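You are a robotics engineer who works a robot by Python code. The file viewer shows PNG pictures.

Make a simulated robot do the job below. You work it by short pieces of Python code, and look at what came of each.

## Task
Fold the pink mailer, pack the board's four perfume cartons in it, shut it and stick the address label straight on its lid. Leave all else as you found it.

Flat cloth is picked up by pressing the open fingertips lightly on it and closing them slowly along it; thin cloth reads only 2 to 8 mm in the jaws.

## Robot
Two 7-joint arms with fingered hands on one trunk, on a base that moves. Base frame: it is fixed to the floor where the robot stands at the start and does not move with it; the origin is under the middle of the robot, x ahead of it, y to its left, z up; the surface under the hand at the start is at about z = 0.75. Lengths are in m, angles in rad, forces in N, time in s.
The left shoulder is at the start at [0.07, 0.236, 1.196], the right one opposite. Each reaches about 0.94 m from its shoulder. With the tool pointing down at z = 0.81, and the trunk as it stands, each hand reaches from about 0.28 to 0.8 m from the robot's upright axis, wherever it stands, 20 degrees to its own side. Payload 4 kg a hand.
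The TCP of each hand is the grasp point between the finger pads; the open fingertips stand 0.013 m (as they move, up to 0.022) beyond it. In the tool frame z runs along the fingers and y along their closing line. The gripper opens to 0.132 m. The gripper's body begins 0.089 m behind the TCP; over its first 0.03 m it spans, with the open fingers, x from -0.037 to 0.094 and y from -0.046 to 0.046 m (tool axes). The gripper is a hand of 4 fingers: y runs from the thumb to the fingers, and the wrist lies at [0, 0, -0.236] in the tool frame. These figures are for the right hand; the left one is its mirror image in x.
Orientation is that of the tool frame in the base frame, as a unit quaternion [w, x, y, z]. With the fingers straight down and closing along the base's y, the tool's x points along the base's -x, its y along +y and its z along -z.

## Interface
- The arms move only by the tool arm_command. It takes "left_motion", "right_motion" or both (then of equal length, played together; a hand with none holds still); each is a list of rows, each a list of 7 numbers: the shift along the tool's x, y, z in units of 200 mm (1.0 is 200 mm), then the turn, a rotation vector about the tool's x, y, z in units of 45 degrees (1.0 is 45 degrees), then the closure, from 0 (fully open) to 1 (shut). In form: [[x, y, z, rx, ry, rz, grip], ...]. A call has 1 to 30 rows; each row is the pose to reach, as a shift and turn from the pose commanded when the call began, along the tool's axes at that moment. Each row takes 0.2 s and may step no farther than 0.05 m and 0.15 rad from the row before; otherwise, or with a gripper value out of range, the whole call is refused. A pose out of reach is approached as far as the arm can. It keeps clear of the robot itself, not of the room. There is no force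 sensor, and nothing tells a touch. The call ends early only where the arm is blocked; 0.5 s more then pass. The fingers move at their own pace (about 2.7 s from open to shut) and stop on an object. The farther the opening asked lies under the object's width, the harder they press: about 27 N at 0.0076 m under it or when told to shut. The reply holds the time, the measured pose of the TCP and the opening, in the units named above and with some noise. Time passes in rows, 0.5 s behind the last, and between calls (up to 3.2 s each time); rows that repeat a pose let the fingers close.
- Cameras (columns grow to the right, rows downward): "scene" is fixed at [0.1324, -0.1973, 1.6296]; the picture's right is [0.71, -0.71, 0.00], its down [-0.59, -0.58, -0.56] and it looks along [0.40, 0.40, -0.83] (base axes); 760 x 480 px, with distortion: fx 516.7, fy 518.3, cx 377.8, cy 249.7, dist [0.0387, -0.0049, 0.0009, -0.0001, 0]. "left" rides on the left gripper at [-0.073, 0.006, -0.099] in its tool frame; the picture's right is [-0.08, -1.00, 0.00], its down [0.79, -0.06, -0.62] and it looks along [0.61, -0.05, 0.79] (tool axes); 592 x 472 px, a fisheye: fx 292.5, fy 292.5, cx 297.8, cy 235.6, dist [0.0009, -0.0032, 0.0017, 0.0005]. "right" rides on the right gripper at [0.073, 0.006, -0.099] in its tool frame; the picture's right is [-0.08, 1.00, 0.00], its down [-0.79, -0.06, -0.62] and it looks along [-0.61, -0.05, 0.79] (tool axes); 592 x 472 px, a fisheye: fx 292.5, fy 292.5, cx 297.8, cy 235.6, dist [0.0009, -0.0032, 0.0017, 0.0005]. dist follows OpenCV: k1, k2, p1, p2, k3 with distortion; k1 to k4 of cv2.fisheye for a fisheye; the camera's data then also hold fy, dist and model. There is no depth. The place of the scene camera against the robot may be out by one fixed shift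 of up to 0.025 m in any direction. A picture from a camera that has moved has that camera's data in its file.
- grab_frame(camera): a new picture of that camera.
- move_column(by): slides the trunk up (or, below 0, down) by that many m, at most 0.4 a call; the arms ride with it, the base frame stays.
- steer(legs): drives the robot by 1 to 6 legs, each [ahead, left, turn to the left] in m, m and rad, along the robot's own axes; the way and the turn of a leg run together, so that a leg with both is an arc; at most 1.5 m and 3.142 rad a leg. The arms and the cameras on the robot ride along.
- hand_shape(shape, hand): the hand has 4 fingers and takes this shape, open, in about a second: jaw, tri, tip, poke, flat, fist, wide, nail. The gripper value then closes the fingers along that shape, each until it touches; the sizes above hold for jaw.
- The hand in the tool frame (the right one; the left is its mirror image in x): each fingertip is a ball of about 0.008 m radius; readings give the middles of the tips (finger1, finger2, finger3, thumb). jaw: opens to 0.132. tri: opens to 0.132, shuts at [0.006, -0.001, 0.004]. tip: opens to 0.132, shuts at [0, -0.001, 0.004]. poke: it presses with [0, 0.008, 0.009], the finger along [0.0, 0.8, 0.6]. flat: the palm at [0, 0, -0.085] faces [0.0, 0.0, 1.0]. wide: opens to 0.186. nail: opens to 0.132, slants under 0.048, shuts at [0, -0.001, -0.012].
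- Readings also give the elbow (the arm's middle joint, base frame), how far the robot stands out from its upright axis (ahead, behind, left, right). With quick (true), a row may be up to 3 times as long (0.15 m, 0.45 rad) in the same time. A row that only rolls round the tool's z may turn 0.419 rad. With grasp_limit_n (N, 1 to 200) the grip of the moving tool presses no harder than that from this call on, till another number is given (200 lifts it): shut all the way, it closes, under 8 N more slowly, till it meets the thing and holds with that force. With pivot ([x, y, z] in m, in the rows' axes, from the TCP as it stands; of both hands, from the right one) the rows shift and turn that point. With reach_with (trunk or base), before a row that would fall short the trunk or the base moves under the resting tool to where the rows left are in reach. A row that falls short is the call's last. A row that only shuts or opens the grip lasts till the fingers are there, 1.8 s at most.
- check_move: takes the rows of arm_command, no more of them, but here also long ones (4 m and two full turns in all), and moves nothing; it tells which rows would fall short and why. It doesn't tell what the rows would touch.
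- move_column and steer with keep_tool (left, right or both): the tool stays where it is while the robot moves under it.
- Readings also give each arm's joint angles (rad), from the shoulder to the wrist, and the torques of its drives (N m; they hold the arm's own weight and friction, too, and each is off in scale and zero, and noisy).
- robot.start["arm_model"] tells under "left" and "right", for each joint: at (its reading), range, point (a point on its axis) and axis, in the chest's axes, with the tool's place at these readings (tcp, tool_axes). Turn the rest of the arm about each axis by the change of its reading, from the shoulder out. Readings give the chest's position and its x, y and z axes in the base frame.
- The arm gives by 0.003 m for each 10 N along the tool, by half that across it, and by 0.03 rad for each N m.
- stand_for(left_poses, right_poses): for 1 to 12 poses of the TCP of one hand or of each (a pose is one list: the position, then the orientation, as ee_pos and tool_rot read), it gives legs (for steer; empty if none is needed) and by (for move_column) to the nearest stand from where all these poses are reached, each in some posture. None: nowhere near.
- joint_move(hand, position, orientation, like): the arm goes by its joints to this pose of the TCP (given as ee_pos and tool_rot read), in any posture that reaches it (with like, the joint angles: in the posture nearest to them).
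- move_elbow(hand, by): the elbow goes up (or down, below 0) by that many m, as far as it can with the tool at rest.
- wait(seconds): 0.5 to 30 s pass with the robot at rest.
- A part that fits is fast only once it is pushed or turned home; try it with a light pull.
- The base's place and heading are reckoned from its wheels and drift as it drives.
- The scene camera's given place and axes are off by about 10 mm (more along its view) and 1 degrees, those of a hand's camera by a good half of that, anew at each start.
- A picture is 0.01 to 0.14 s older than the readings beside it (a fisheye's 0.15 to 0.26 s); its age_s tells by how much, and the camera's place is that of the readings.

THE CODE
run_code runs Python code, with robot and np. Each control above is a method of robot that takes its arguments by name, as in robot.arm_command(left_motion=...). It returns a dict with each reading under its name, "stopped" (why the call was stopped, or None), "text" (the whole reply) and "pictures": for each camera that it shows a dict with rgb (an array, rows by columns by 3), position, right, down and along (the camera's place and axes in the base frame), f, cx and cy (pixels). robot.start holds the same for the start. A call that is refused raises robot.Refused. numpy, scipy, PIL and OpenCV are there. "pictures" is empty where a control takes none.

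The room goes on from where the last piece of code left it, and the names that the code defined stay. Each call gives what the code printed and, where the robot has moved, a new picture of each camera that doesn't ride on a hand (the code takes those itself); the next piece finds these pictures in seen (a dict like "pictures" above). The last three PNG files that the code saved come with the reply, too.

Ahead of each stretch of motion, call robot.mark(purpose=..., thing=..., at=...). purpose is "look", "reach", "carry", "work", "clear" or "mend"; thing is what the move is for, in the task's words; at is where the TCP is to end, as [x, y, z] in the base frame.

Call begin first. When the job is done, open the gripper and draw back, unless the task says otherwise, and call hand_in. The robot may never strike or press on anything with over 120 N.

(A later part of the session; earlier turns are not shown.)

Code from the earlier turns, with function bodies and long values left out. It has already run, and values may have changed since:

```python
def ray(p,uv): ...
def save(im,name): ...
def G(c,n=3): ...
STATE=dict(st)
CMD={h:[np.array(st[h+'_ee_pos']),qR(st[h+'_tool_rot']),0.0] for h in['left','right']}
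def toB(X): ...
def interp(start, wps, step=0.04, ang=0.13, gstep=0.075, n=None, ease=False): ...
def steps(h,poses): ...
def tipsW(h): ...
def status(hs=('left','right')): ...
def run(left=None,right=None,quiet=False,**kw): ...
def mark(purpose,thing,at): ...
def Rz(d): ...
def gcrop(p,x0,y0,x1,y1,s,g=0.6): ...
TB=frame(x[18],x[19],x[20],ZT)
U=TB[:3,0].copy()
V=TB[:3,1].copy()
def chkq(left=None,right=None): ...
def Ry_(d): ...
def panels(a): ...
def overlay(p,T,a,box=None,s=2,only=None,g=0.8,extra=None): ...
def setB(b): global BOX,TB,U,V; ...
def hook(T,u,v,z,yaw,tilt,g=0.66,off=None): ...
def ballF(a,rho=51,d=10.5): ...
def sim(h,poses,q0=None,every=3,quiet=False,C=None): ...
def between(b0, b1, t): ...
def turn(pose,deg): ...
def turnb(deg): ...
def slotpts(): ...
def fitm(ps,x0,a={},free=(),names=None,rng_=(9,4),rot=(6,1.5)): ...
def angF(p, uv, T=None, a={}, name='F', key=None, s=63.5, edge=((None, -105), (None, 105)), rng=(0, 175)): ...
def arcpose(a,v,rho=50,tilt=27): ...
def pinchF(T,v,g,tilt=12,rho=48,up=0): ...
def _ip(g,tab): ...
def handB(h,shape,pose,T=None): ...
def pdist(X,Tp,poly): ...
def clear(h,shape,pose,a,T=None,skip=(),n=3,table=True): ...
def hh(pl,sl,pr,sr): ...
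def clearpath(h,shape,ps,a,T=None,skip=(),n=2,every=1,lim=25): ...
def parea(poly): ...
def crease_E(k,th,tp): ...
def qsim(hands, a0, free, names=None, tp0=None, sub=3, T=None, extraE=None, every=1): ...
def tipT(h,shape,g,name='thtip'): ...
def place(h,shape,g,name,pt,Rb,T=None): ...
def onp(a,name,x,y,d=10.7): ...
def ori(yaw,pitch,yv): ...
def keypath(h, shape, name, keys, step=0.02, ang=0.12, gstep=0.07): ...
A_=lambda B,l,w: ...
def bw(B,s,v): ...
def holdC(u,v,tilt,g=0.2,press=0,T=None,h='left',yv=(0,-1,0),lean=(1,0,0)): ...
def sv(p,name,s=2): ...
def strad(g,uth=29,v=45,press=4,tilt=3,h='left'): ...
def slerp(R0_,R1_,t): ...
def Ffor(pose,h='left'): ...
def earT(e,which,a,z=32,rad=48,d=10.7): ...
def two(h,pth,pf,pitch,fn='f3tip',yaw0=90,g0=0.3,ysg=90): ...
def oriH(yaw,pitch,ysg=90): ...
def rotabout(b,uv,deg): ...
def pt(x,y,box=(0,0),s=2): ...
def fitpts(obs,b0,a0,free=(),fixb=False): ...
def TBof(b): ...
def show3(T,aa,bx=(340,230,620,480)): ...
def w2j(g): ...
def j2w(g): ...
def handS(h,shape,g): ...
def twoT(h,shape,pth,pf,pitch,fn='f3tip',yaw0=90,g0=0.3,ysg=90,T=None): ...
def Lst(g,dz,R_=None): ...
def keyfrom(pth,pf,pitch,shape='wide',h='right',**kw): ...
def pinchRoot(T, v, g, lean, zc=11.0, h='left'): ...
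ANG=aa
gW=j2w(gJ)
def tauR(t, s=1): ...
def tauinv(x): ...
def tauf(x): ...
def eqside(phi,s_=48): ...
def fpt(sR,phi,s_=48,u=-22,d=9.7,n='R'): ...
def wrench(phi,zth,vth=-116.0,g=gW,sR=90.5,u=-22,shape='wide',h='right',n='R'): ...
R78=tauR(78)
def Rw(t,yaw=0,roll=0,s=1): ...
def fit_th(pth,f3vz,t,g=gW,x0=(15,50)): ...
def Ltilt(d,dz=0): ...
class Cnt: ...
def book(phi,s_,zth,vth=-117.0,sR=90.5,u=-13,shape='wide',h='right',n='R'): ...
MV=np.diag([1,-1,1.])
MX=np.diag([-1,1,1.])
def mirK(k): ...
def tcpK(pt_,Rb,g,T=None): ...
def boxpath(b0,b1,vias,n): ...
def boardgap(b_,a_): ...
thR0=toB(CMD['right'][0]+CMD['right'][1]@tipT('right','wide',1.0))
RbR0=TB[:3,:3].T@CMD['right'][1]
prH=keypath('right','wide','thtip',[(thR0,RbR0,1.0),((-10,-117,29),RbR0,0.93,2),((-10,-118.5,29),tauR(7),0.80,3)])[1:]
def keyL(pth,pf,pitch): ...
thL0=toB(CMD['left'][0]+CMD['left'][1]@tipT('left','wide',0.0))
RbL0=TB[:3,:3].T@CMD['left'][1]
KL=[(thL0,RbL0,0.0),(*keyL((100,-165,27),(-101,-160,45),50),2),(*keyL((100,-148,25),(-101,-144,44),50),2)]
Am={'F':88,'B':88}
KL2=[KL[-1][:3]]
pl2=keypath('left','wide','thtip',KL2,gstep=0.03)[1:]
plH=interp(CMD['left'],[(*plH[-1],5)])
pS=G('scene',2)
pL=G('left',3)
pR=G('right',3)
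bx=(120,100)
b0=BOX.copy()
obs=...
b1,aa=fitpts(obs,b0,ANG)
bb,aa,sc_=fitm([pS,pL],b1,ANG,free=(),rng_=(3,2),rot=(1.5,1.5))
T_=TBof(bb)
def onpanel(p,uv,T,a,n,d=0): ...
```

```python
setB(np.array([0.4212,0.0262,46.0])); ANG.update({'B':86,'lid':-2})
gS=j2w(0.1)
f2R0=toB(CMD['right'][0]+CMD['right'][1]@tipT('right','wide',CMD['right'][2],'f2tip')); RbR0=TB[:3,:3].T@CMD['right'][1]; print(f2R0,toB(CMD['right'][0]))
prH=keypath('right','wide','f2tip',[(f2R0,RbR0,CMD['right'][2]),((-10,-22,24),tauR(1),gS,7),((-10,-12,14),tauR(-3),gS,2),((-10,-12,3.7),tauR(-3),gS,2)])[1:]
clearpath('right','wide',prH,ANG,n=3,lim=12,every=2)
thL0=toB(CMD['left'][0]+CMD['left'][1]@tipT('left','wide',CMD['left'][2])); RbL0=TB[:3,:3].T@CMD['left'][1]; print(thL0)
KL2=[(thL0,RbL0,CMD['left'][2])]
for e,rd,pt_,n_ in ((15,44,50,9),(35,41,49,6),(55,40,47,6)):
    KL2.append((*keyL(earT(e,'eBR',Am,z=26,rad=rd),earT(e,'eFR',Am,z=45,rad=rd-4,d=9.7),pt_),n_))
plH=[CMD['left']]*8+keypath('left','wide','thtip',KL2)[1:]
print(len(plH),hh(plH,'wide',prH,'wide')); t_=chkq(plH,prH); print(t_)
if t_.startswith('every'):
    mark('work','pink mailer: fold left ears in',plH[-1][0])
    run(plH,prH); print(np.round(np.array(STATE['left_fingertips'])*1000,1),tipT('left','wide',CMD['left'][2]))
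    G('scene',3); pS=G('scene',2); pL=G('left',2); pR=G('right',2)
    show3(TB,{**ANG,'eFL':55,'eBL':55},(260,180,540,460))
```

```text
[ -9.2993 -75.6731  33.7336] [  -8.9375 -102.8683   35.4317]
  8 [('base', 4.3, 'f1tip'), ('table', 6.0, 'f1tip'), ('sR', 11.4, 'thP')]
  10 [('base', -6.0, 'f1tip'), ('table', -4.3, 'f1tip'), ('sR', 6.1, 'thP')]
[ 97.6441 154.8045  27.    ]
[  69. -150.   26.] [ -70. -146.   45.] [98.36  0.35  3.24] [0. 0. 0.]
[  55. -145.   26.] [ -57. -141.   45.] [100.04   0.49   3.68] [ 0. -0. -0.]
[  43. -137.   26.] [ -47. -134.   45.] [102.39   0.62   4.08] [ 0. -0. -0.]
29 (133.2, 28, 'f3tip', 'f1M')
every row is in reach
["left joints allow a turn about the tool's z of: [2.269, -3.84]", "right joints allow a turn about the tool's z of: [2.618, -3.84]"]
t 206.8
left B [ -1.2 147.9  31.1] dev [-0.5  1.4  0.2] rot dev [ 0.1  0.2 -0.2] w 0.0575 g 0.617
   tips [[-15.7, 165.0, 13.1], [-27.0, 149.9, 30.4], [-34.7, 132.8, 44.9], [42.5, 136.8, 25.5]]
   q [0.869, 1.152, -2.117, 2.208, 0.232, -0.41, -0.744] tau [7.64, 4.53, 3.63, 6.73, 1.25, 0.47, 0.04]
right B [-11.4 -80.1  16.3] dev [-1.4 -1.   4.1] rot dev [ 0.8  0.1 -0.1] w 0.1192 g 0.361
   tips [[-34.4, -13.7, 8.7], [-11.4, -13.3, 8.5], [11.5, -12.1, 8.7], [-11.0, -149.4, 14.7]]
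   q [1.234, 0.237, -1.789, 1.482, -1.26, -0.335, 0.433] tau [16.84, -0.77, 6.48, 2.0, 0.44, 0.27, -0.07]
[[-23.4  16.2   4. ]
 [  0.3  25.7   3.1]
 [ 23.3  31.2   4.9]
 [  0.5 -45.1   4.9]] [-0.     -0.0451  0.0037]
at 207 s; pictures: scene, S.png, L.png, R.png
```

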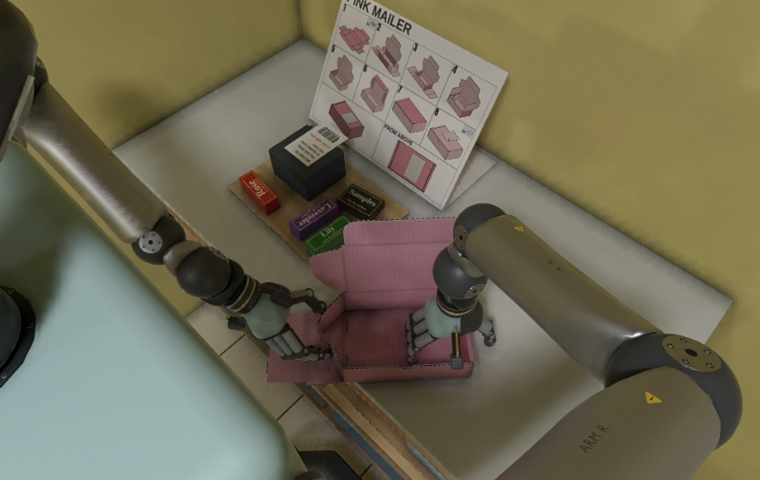

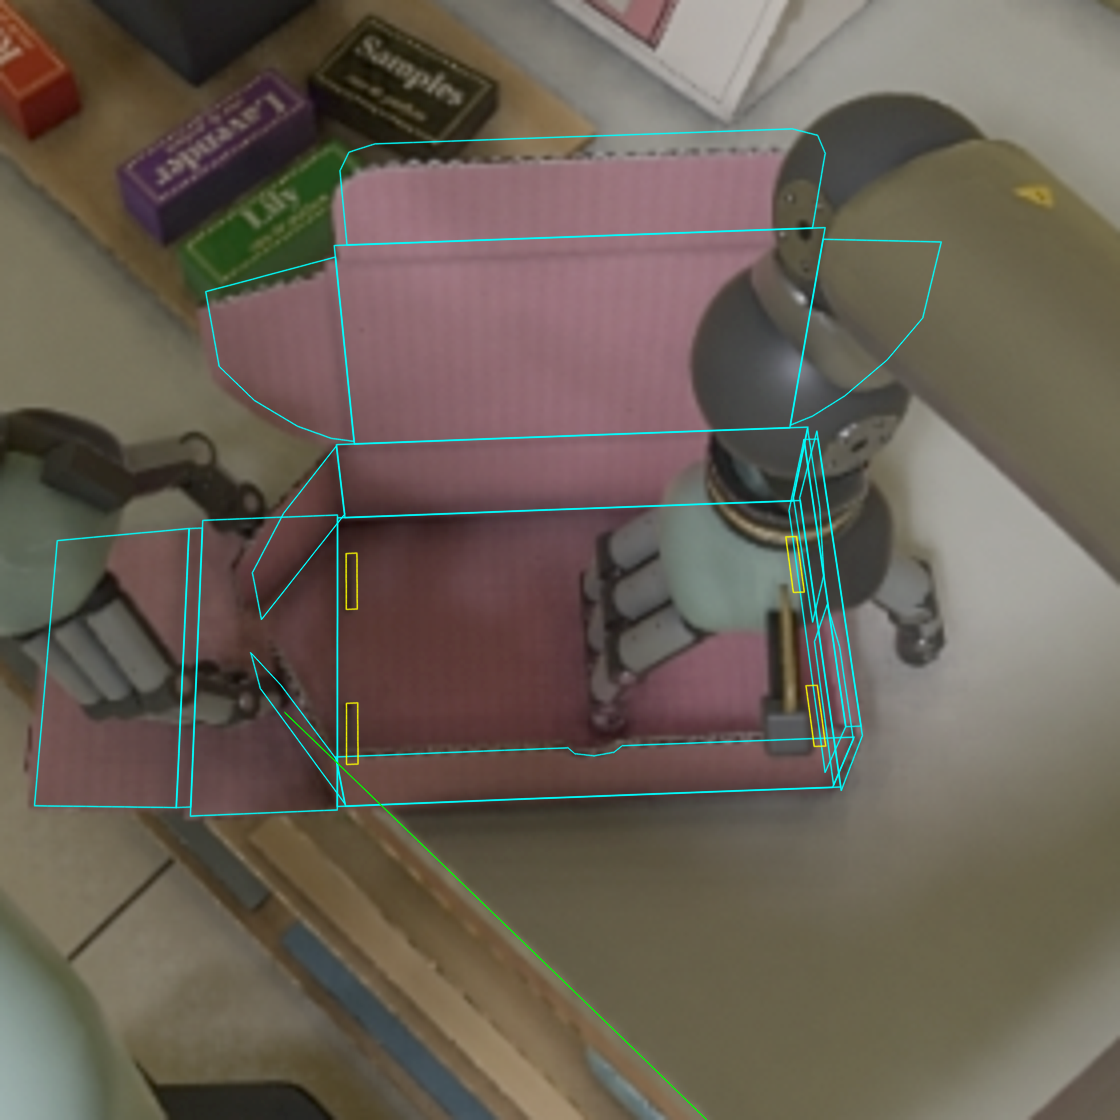

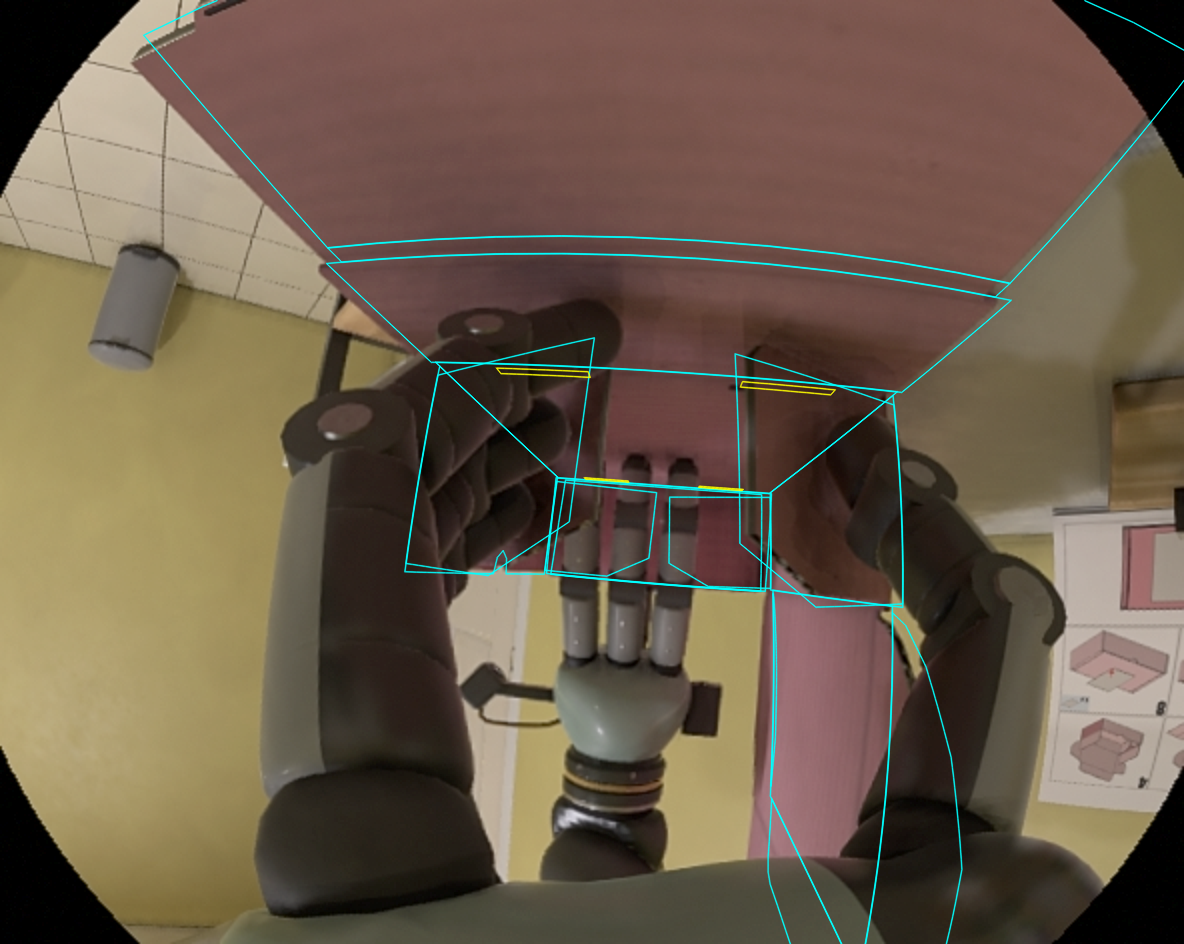

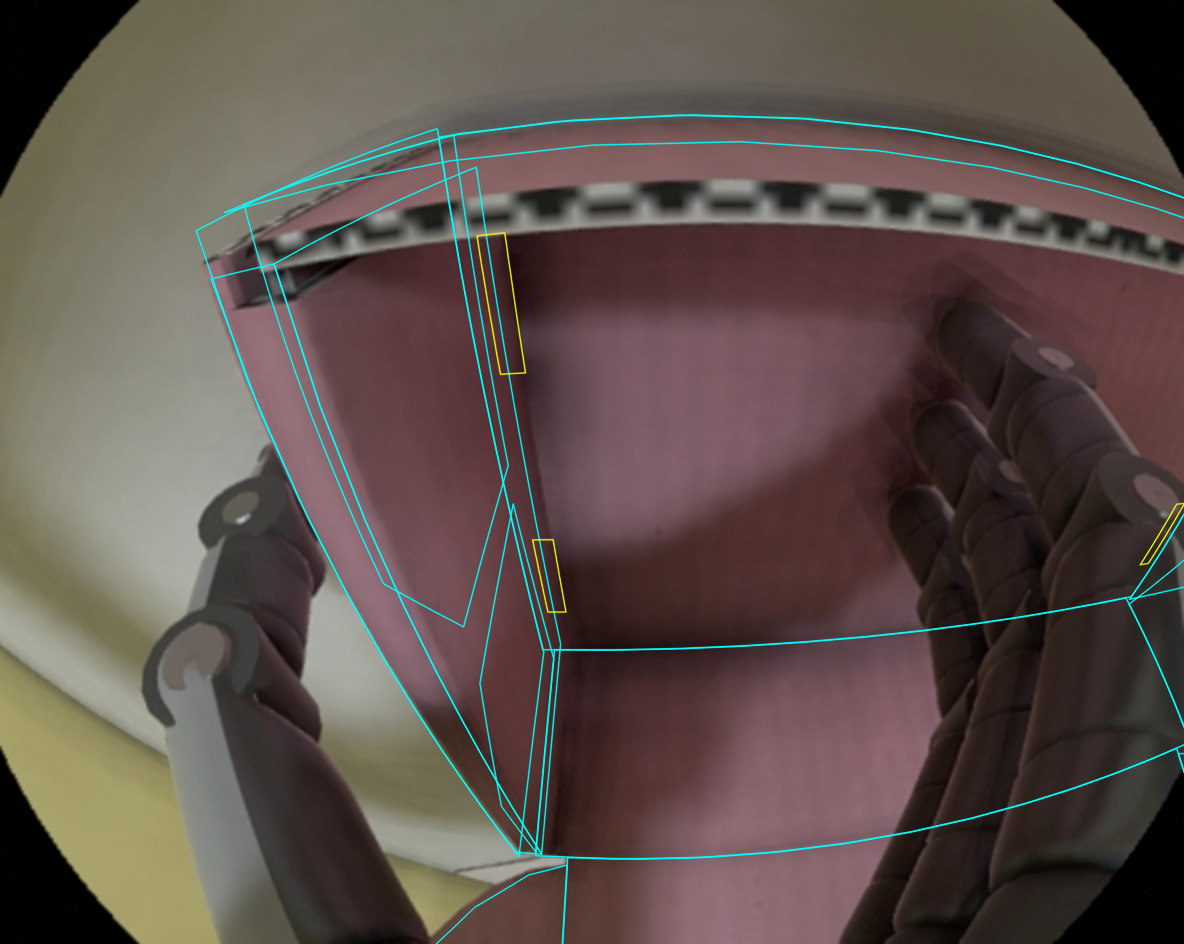

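```python
gL=CMD['left'][2]
thL0=toB(CMD['left'][0]+CMD['left'][1]@tipT('left','wide',gL)); RbL0=TB[:3,:3].T@CMD['left'][1]
KL3=[(thL0,RbL0,gL),mirK(((37,-122,27),oriH(102,46)@Rz(3),gL,2)),mirK(((36,-104,28),oriH(102,45)@Rz(3),gL,2))]
plI=keypath('left','wide','thtip',KL3)[1:]
clearpath('left','wide',plI,ANG,skip=('eFL','eBL'),n=3,lim=12)
mark('work','pink mailer: fold left ears in',plI[-1][0])
run(plI,None); print(np.round(np.array(STATE['left_fingertips'])*1000,1))
G('scene',2); pS=G('scene',2); pL=G('left',2)
aa={**ANG,'eFL':105,'eBL':105}
save(overlay(pS,TB,aa,(260,240,420,400),6),'/tmp/S.png'); save(overlay(pL,TB,aa,None,2),'/tmp/L.png')
```

```text
0 [('sL', 3.8, 'f1tip'), ('rL', 8.3, 'f1tip'), ('iL', 13.0, 'f1tip')]
  1 [('sL', 3.6, 'f1tip'), ('rL', 13.7, 'f1tip'), ('F', 14.8, 'f3tip')]
  2 [('sL', 4.0, 'f1tip'), ('F', 10.1, 'f3tip'), ('base', 17.2, 'thtip')]
  3 [('sL', 4.4, 'f1tip'), ('F', 8.2, 'f3D'), ('table', 15.6, 'f1tip')]
["left joints allow a turn about the tool's z of: [2.269, -3.84]"]
t 208.8
left B [ -7.7 115.4  34. ] dev [0.1 1.1 1.7] rot dev [-0.1  0.3 -0.1] w 0.0717 g 0.617
   tips [[-48.5, 134.7, 16.0], [-50.2, 118.2, 31.9], [-51.2, 103.4, 48.5], [37.6, 104.7, 29.0]]
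   q [0.862, 1.077, -2.084, 2.178, 0.246, -0.433, -0.731] tau [8.47, 4.01, 3.88, 6.7, 1.5, 0.61, -0.01]
[[-22.5  42.7   5.5]
 [  0.5  42.2   6. ]
 [ 22.7  41.3   4.7]
 [ -0.3 -46.7   4.1]]
at 209 s; pictures: scene, S.png, L.png
```

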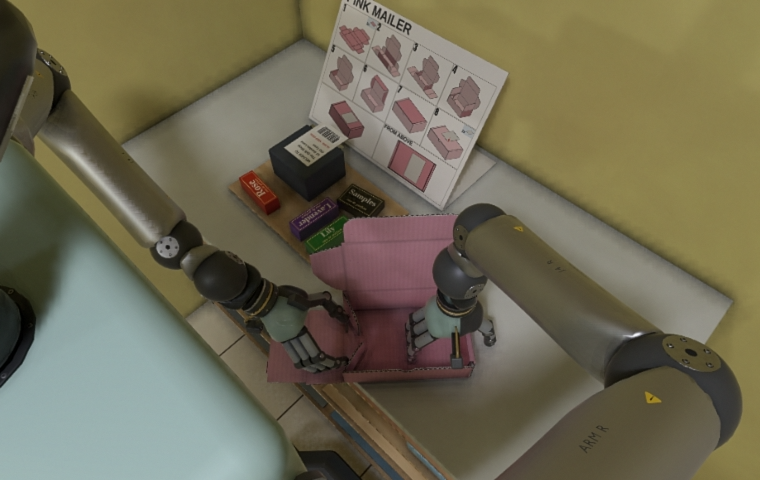

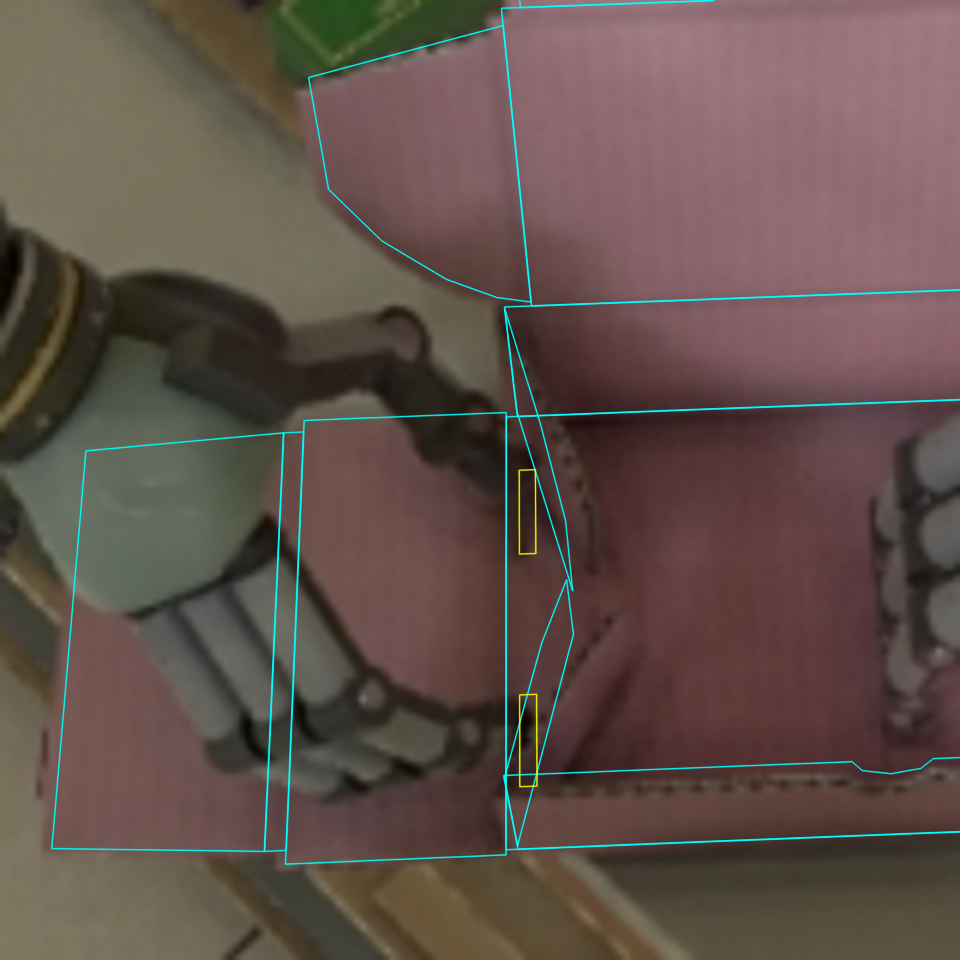

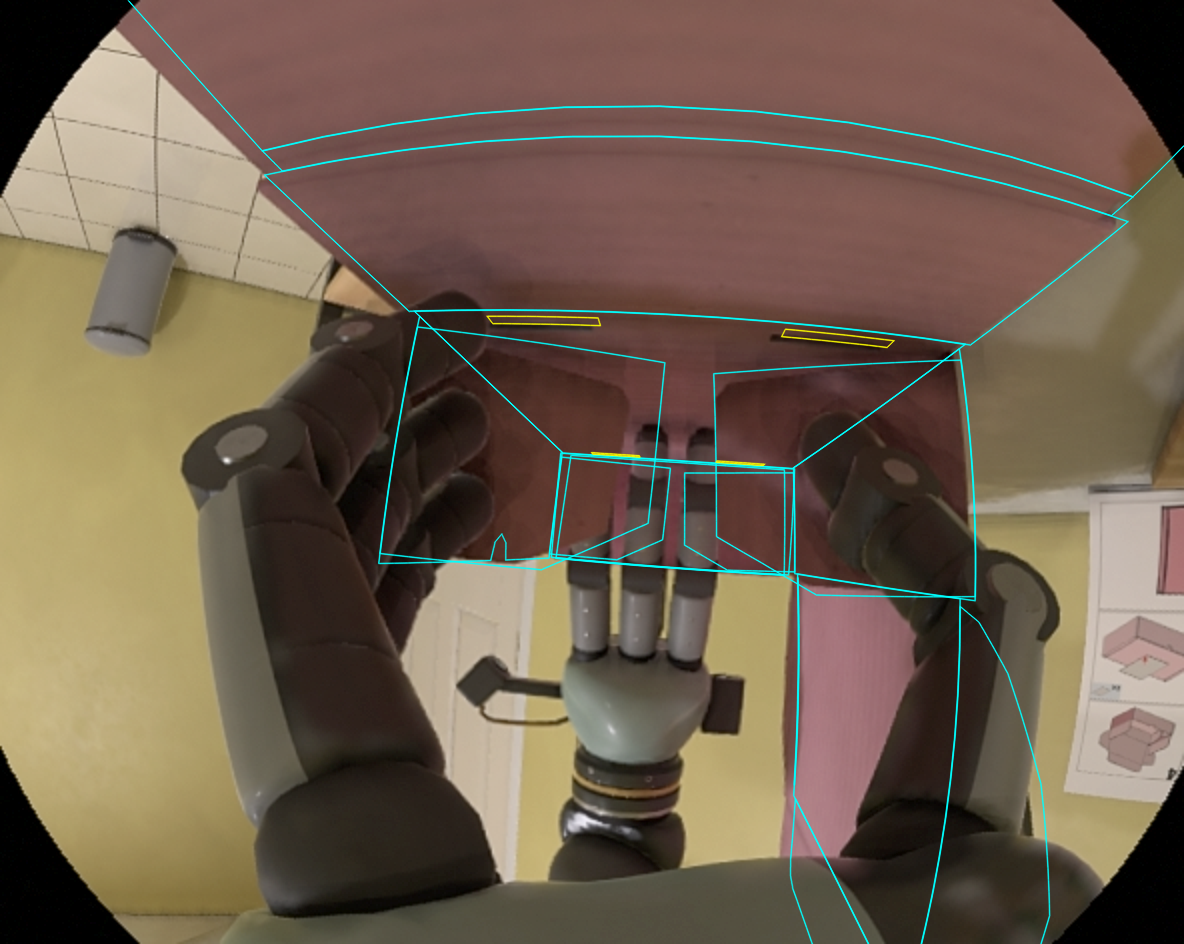

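```python
b=BOX.copy(); b[:2]+=(-0.0025*U+0.001*V)[:2]; setB(b)
thL0=toB(CMD['left'][0]+CMD['left'][1]@tipT('left','wide',gL)); RbL0=TB[:3,:3].T@CMD['left'][1]
KL3=[(thL0,RbL0,gL),mirK(((42.5,-76,29),oriH(98,45)@Rz(3),gL,4))]
plI=keypath('left','wide','thtip',KL3)[1:]
o,tp=qsim([('left','wide',[CMD['left']]+plI)],{**ANG,'eFL':120,'eBL':110},['eFL','eBL'],names=['eFL','eBL'],tp0={'eFL':60,'eBL':53},every=4)
clearpath('left','wide',plI,ANG,skip=('eFL','eBL'),n=3,lim=12); print(hh(plI,'wide',[CMD['right']],'wide'))
mark('work','pink mailer: fold left ears in',plI[-1][0])
run(plI,None); status(('right',)); print(np.round(np.array(STATE['left_fingertips'])*1000,1))
pS=G('scene',2); pL=G('left',2)
aa={**ANG,'eFL':o[-1]['eFL'],'eBL':o[-1]['eBL']}
save(overlay(pS,TB,aa,(260,240,420,400),6),'/tmp/S.png'); save(overlay(pL,TB,aa,None,2),'/tmp/L.png')
```

```text
0 {'eFL': 126, 'eBL': 112} [('L.f3tip', 'eFL', [18, 44, -8], 2.9), ('L.thtip', 'eBL', [31, -24, -10], 1.5)]
4 {'eFL': 160, 'eBL': 150} [('L.f3M', 'eFL', [27, 60, -11], 0.8), ('L.f3tip', 'eFL', [43, 45, -9], 0.9), ('L.thtip', 'eBL', [39, -25, -10], 1.5)]
  0 [('sL', 4.7, 'f1tip'), ('F', 7.9, 'f3M'), ('table', 11.1, 'f1tip')]
  1 [('sL', 4.9, 'f1tip'), ('base', 7.3, 'f1tip'), ('table', 7.9, 'f1tip')]
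  2 [('base', 5.2, 'f1tip'), ('sL', 5.2, 'f1tip'), ('table', 6.9, 'f1tip')]
  3 [('base', 5.4, 'f1tip'), ('B', 6.7, 'thP'), ('wL', 6.7, 'thP')]
(70.6, 3, 'f3tip', 'f1M')
["left joints allow a turn about the tool's z of: [2.443, -3.84]"]
t 210.3
left B [-1.1 82.8 34.4] dev [ 0.9 -0.4  1.1] rot dev [-0.3  0.4 -0.3] w 0.0704 g 0.617
   tips [[-43.1, 99.4, 16.4], [-43.2, 84.3, 32.3], [-44.0, 67.0, 49.0], [45.0, 75.9, 30.4]]
   q [0.853, 1.002, -2.039, 2.154, 0.253, -0.518, -0.661] tau [8.44, 4.03, 3.49, 6.79, 1.17, 0.33, -0.02]
right B [ -8.9 -81.4  16.3] dev [-1.4 -1.3  4.1] rot dev [1.  0.1 0. ] w 0.1191 g 0.361
   tips [[-31.9, -13.6, 9.3], [-9.1, -14.1, 8.4], [13.9, -13.2, 9.0], [-8.3, -150.7, 14.4]]
   q [1.234, 0.237, -1.789, 1.482, -1.26, -0.335, 0.435] tau [16.95, -1.39, 5.67, 2.6, 0.32, 0.23, 0.12]
[[-22.5  42.7   5.5]
 [ -0.6  41.9   4.9]
 [ 23.4  41.5   5.4]
 [ -0.1 -46.7   2.8]]
at 210 s; pictures: scene, S.png, L.png
```

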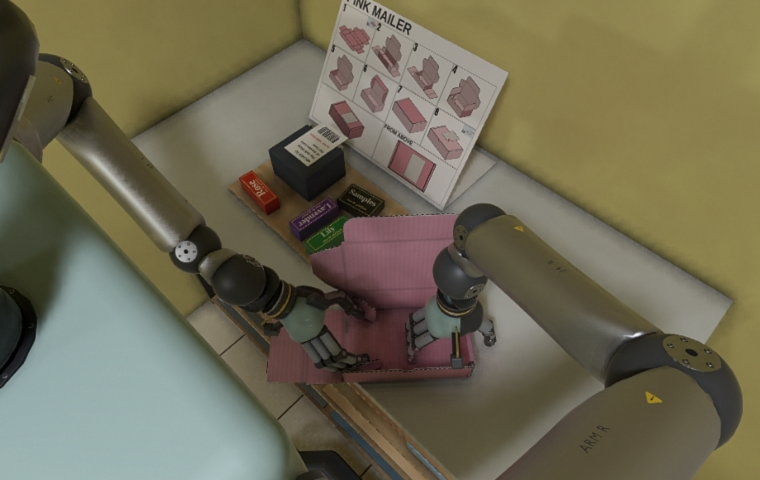

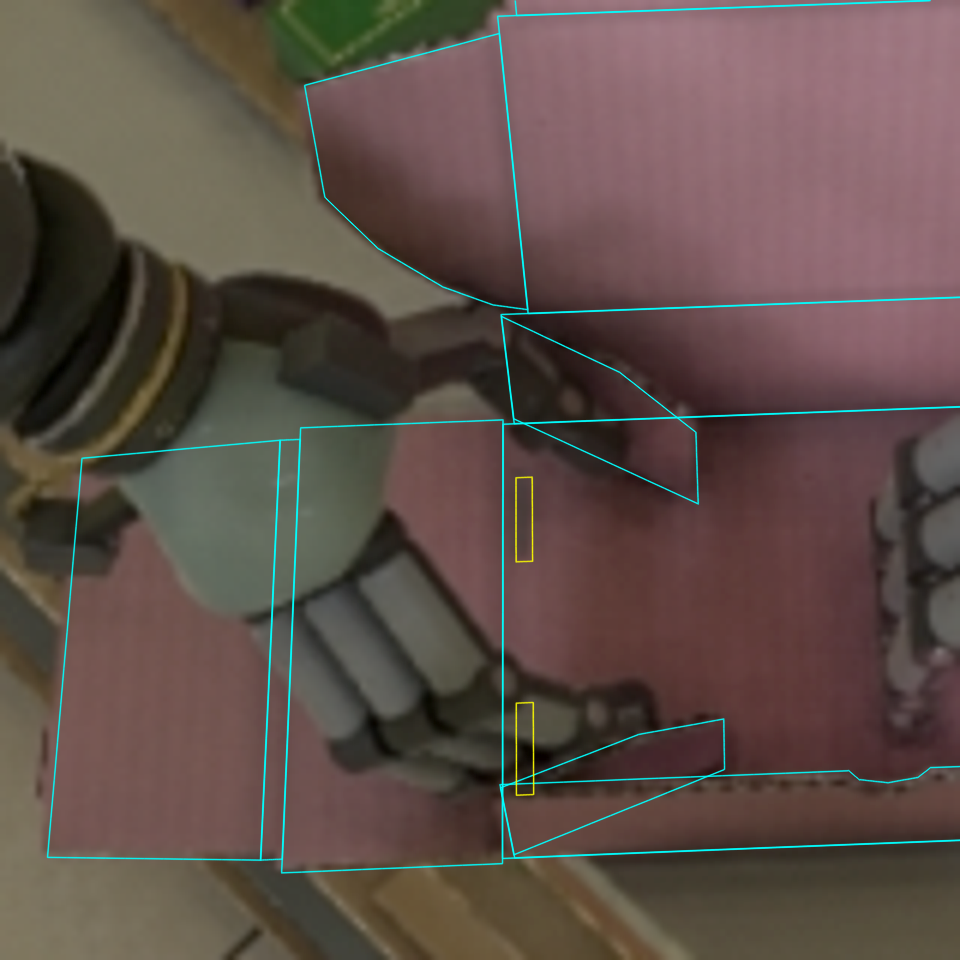

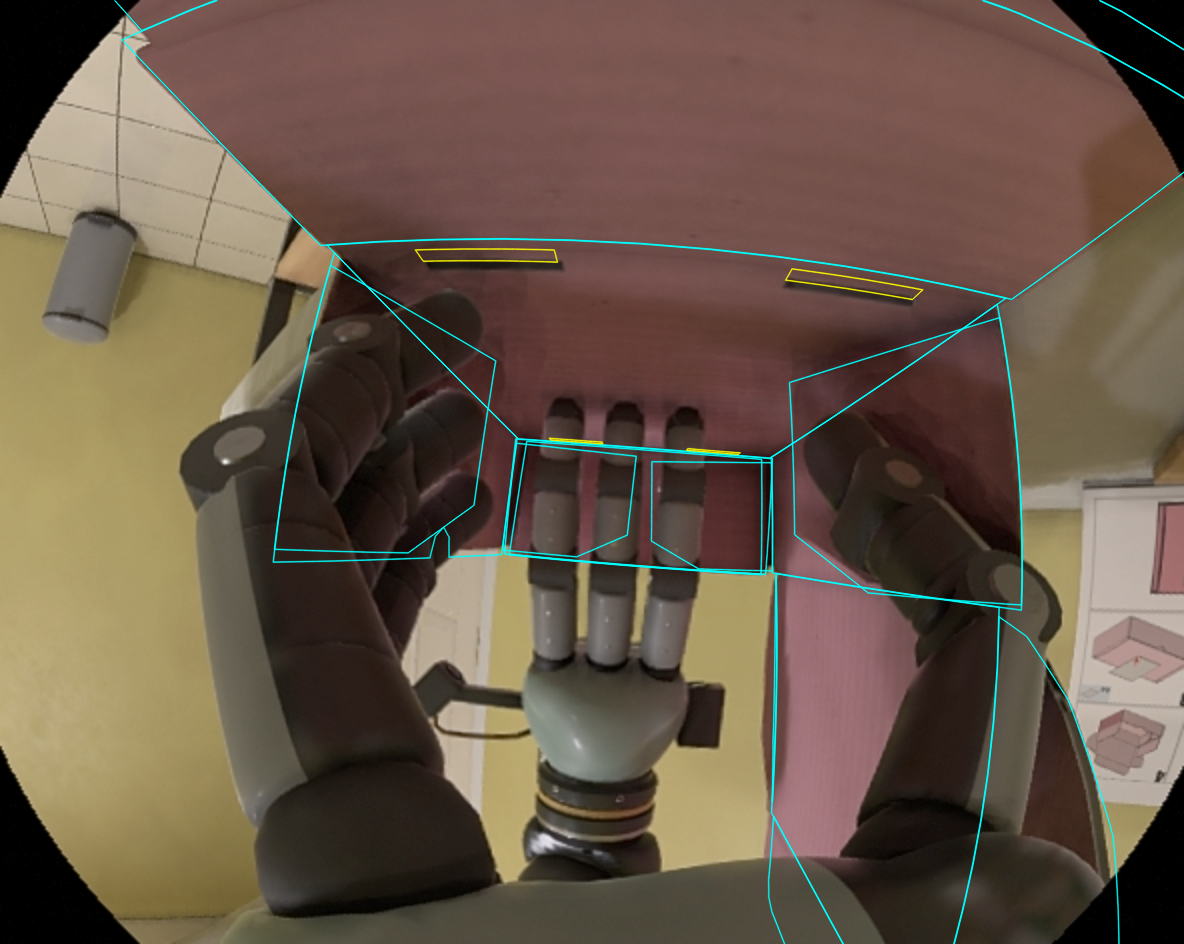

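```python
b=BOX.copy(); b[:2]+=(0.001*U-0.001*V)[:2]; setB(b); ANG.update({'eFL':83,'eBL':82})
thL0=toB(CMD['left'][0]+CMD['left'][1]@tipT('left','wide',gL)); RbL0=TB[:3,:3].T@CMD['left'][1]; Rm0=MV@RbL0@MX; print(thL0)
plJ0=keypath('left','wide','thtip',[(thL0,RbL0,gL),(thL0+[5,-3,0],RbL0,gL,2)])[1:]; plJ0+=[plJ0[-1]]*3
uL=-13
Pend=place('left','wide',gW,'f2tip',(uL,234,-23),tauR(78,-1)); thE=toB(Pend[0]+Pend[1]@tipT('left','wide',gW)); thEm=thE*[1,-1,1]
assert np.allclose(MV@R78@MX,tauR(78,-1))
KA=[(thL0+[5,-3,0],RbL0,gL)]+[mirK(k) for k in [((42,-140,33),slerp(Rm0,R78,0.04),gL),((34,-222,30),slerp(Rm0,R78,0.26),0.65),((16,-279,6),slerp(Rm0,R78,0.56),gW),((-2,-288,-45),slerp(Rm0,R78,0.82),gW),(thEm+[0,-26,2],R78,gW),(thEm,R78,gW)]]
plJ=keypath('left','wide','thtip',KA,step=0.035,ang=0.14)[1:]; print(len(plJ),steps('left',plJ))
clearpath('left','wide',plJ,ANG,n=2,lim=14,skip=('eFL','eBL')); t_=chkq(plJ0+plJ,None); print(t_)
```

```text
[41.5 77.  29. ]
17 (np.float64(0.03252230010950031), np.float64(0.12530673952005883))
  0 [('sL', 9.7, 'f1tip'), ('F', 14.2, 'f3M')]
  5 [('iL', 13.3, 'thtip'), ('table', 36.2, 'thtip')]
  6 [('iL', 11.0, 'thtip'), ('table', 45.7, 'thtip')]
  16 [('iL', 5.7, 'f1M'), ('table', 42.2, 'f3tip')]
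every row is in reach
at 210 s; pictures: scene
```

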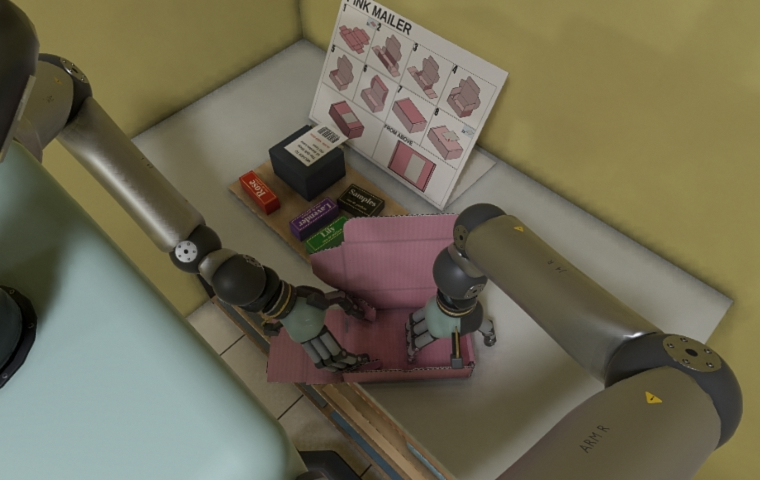

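```python
mark('work','pink mailer: fold left ears in',plJ0[-1][0]); run(plJ0,None,quiet=True)
mark('reach','pink mailer: left side panel',plJ[-1][0])
run(plJ,None); status(('right',))
pS=G('scene',3); pL=G('left',3); pR=G('right',3)
bb,aa,sc_=fitm([pS,pL],BOX,ANG,free=(),rng_=(3,2),rot=(1.5,1.5)); print(BOX,bb)
save(overlay(pS,TB,ANG,(260,240,420,400),6),'/tmp/S.png'); save(gcrop(pS,260,240,420,400,6,0.6),'/tmp/S2.png'); save(overlay(pL,TB,ANG,None,2),'/tmp/L.png')
```

```text
["left joints allow a turn about the tool's z of: [2.443, -3.665]"]
["left joints allow a turn about the tool's z of: [3.84, -3.665]"]
t 215.9
left B [-13.2 246.6 -57.4] dev [-0.2  0.3 -0.7] rot dev [-0.3 -0.1 -0.1] w 0.0543 g 0.705
   tips [[-35.9, 234.2, -22.9], [-13.5, 234.6, -23.9], [10.0, 234.0, -24.5], [-13.8, 250.3, -94.6]]
   q [0.002, 0.831, -1.806, 1.325, 1.196, 0.475, 0.85] tau [-0.88, 8.08, -2.54, 3.67, 1.39, 0.4, -0.06]
right B [ -9.6 -79.9  16.3] dev [-1.1 -0.9  4.1] rot dev [ 1.   0.1 -0.1] w 0.1193 g 0.361
   tips [[-32.5, -12.1, 9.3], [-9.3, -13.0, 8.9], [13.5, -12.3, 9.0], [-9.2, -149.2, 14.4]]
   q [1.236, 0.237, -1.787, 1.484, -1.258, -0.333, 0.435] tau [16.77, -0.79, 5.95, 1.38, 0.01, -0.11, -0.13]
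[ 0.4202  0.0251 46.    ] [ 0.4182  0.0279 45.2101]
at 216 s; pictures: scene, S.png, S2.png, L.png
```

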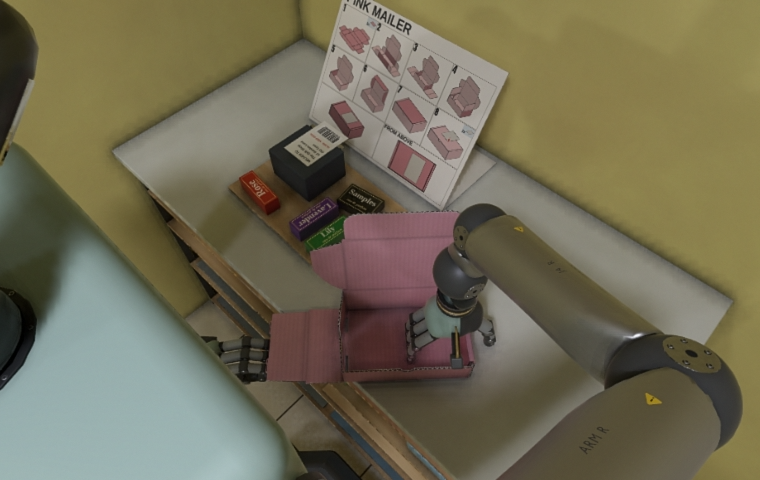

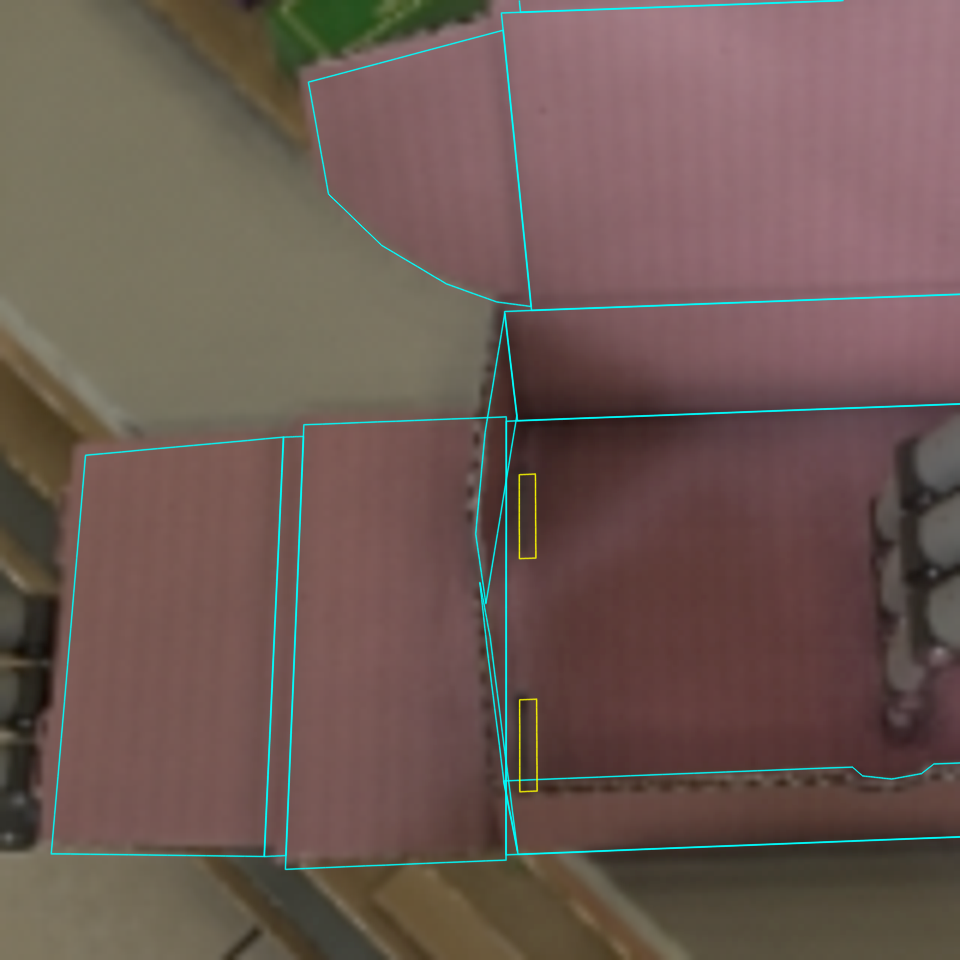

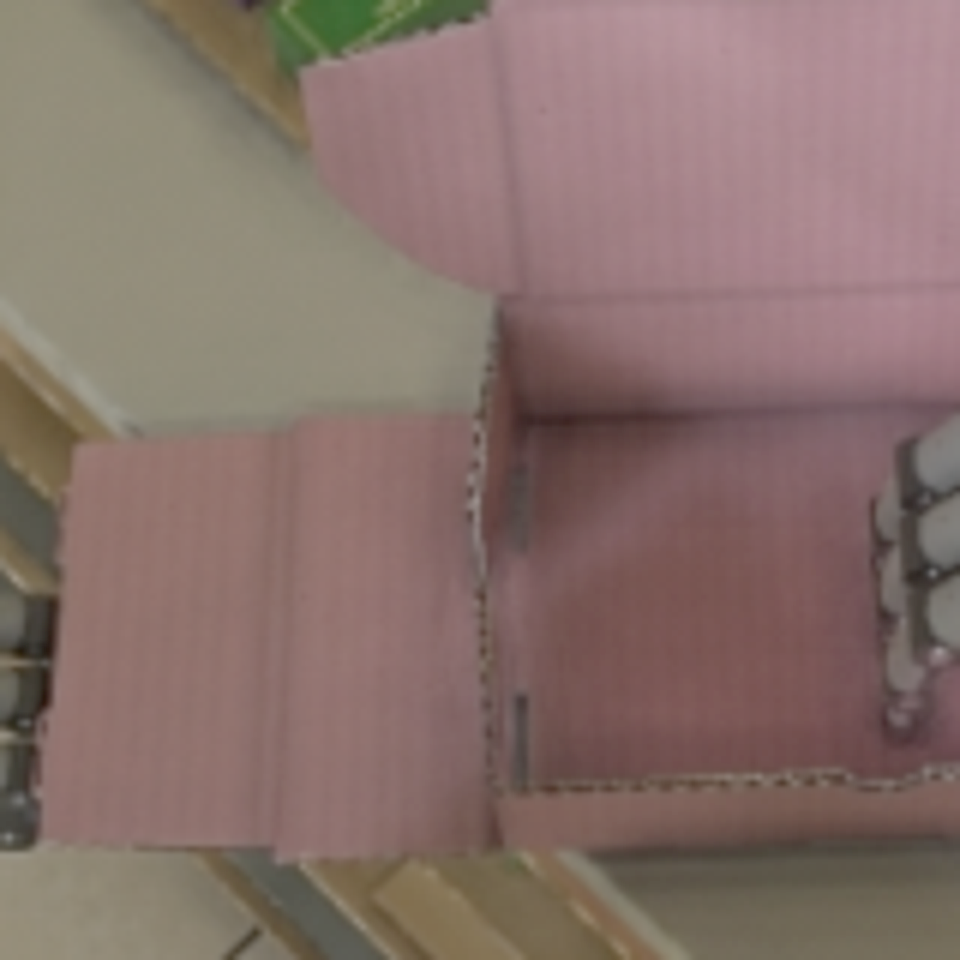

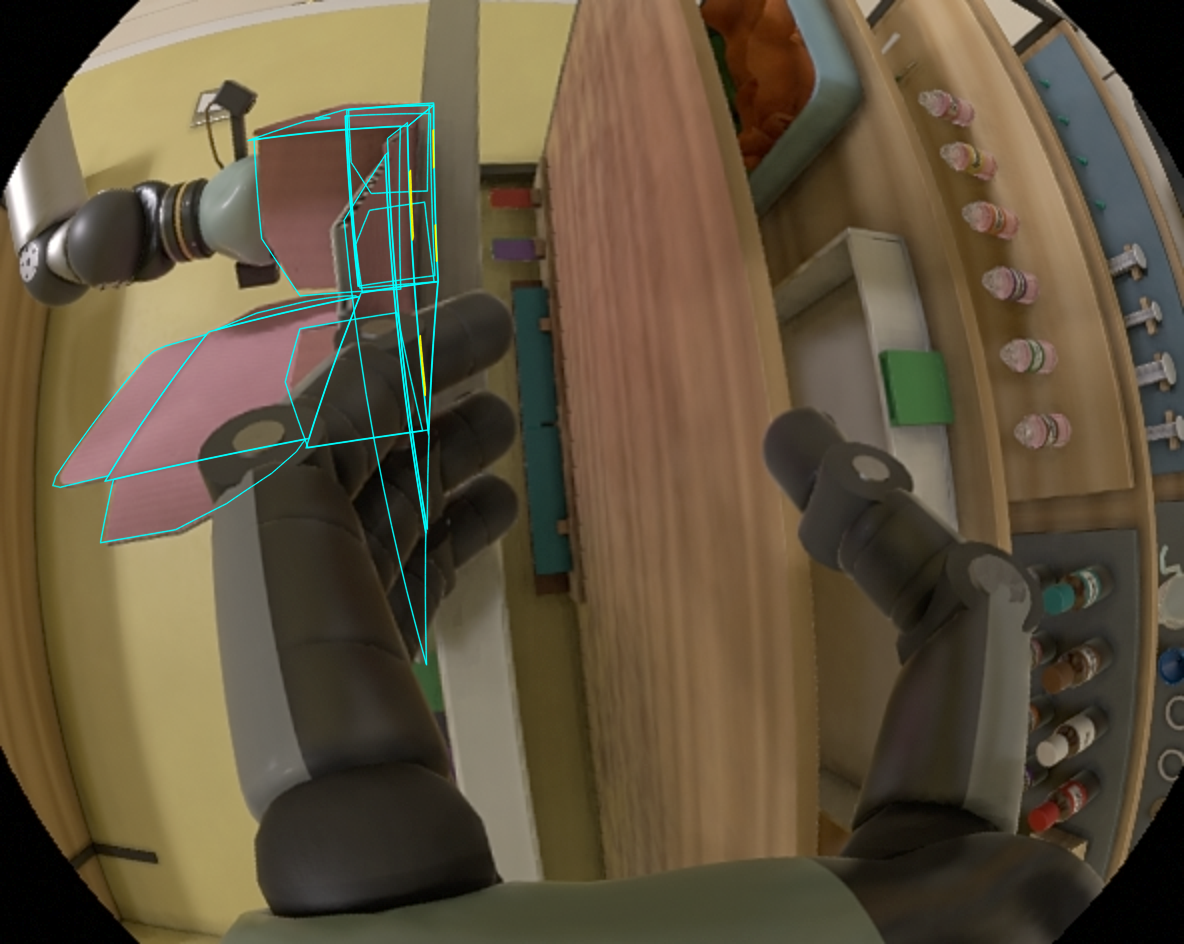

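```python
setB(np.array([0.4192,0.027,45.5])); ANG.update({'B':84.5,'F':86})
f2L0=toB(CMD['left'][0]+CMD['left'][1]@tipT('left','wide',gW,'f2tip')); RbL0=TB[:3,:3].T@CMD['left'][1]
KA=[(f2L0,RbL0,gW)]+[mirK(k) for k in [((-13,-226,9),Rw(78),gW,2),((-13,-213,56),Rw(74),gW,3),((-13,-194,82),Rw(71),gW,2),((-13,-168,102),Rw(68),gW,2),((-13,-135,114),Rw(63),gW,2),((-13,-104,115),Rw(59),gW,2),(*wrench(48,50,vth=-117,u=-13)[0],2),(*wrench(62,49,vth=-117,u=-13)[0],2)]]
plK=keypath('left','wide','f2tip',KA,step=0.025)[1:]; print(len(plK),steps('left',plK),hh(plK,'wide',[CMD['right']],'wide'))
clearpath('left','wide',plK,ANG,n=2,lim=14,skip=('sL','rL','iL','eFL','eBL')); t_=chkq(plK,None); print(t_)
if t_.startswith('every'):
    mark('work','pink mailer: raise left side wall and roll it over',plK[-1][0])
    run(plK,None); status(('right',))
    pS=G('scene',3); pL=G('left',3); pR=G('right',3)
    aa={**ANG,'sL':91,'rL':31,'iL':30,'eFL':90,'eBL':90}
    save(overlay(pS,TB,aa,(260,240,420,400),6),'/tmp/S.png'); save(overlay(pL,TB,aa,None,2),'/tmp/L.png')
```

```text
17 (np.float64(0.016678324970682175), np.float64(0.08327023241719232)) (79.4, 16, 'f3tip', 'f3P')
every row is in reach
["left joints allow a turn about the tool's z of: [3.84, -2.269]"]
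t 219.8
left B [-12.5  94.8  78.7] dev [0.5 0.4 0.5] rot dev [-0.4 -0.   0. ] w 0.0552 g 0.705
   tips [[-35.1, 66.4, 101.9], [-13.0, 65.6, 101.4], [9.8, 67.1, 102.1], [-13.2, 117.1, 48.6]]
   q [0.536, 1.082, -1.763, 2.314, 0.38, -0.651, 0.67] tau [6.01, 5.16, 2.76, 7.2, 0.92, 0.31, -0.07]
right B [ -9.6 -81.7  16.2] dev [-1.1 -0.5  4. ] rot dev [ 1.  -0.1 -0.1] w 0.1187 g 0.361
   tips [[-33.1, -14.0, 9.0], [-10.5, -13.7, 9.3], [12.9, -14.3, 9.4], [-8.6, -151.0, 14.4]]
   q [1.232, 0.237, -1.789, 1.482, -1.255, -0.339, 0.433] tau [17.26, -0.47, 6.67, 1.91, 0.06, -0.09, 0.03]
at 220 s; pictures: scene, S.png, L.png
```

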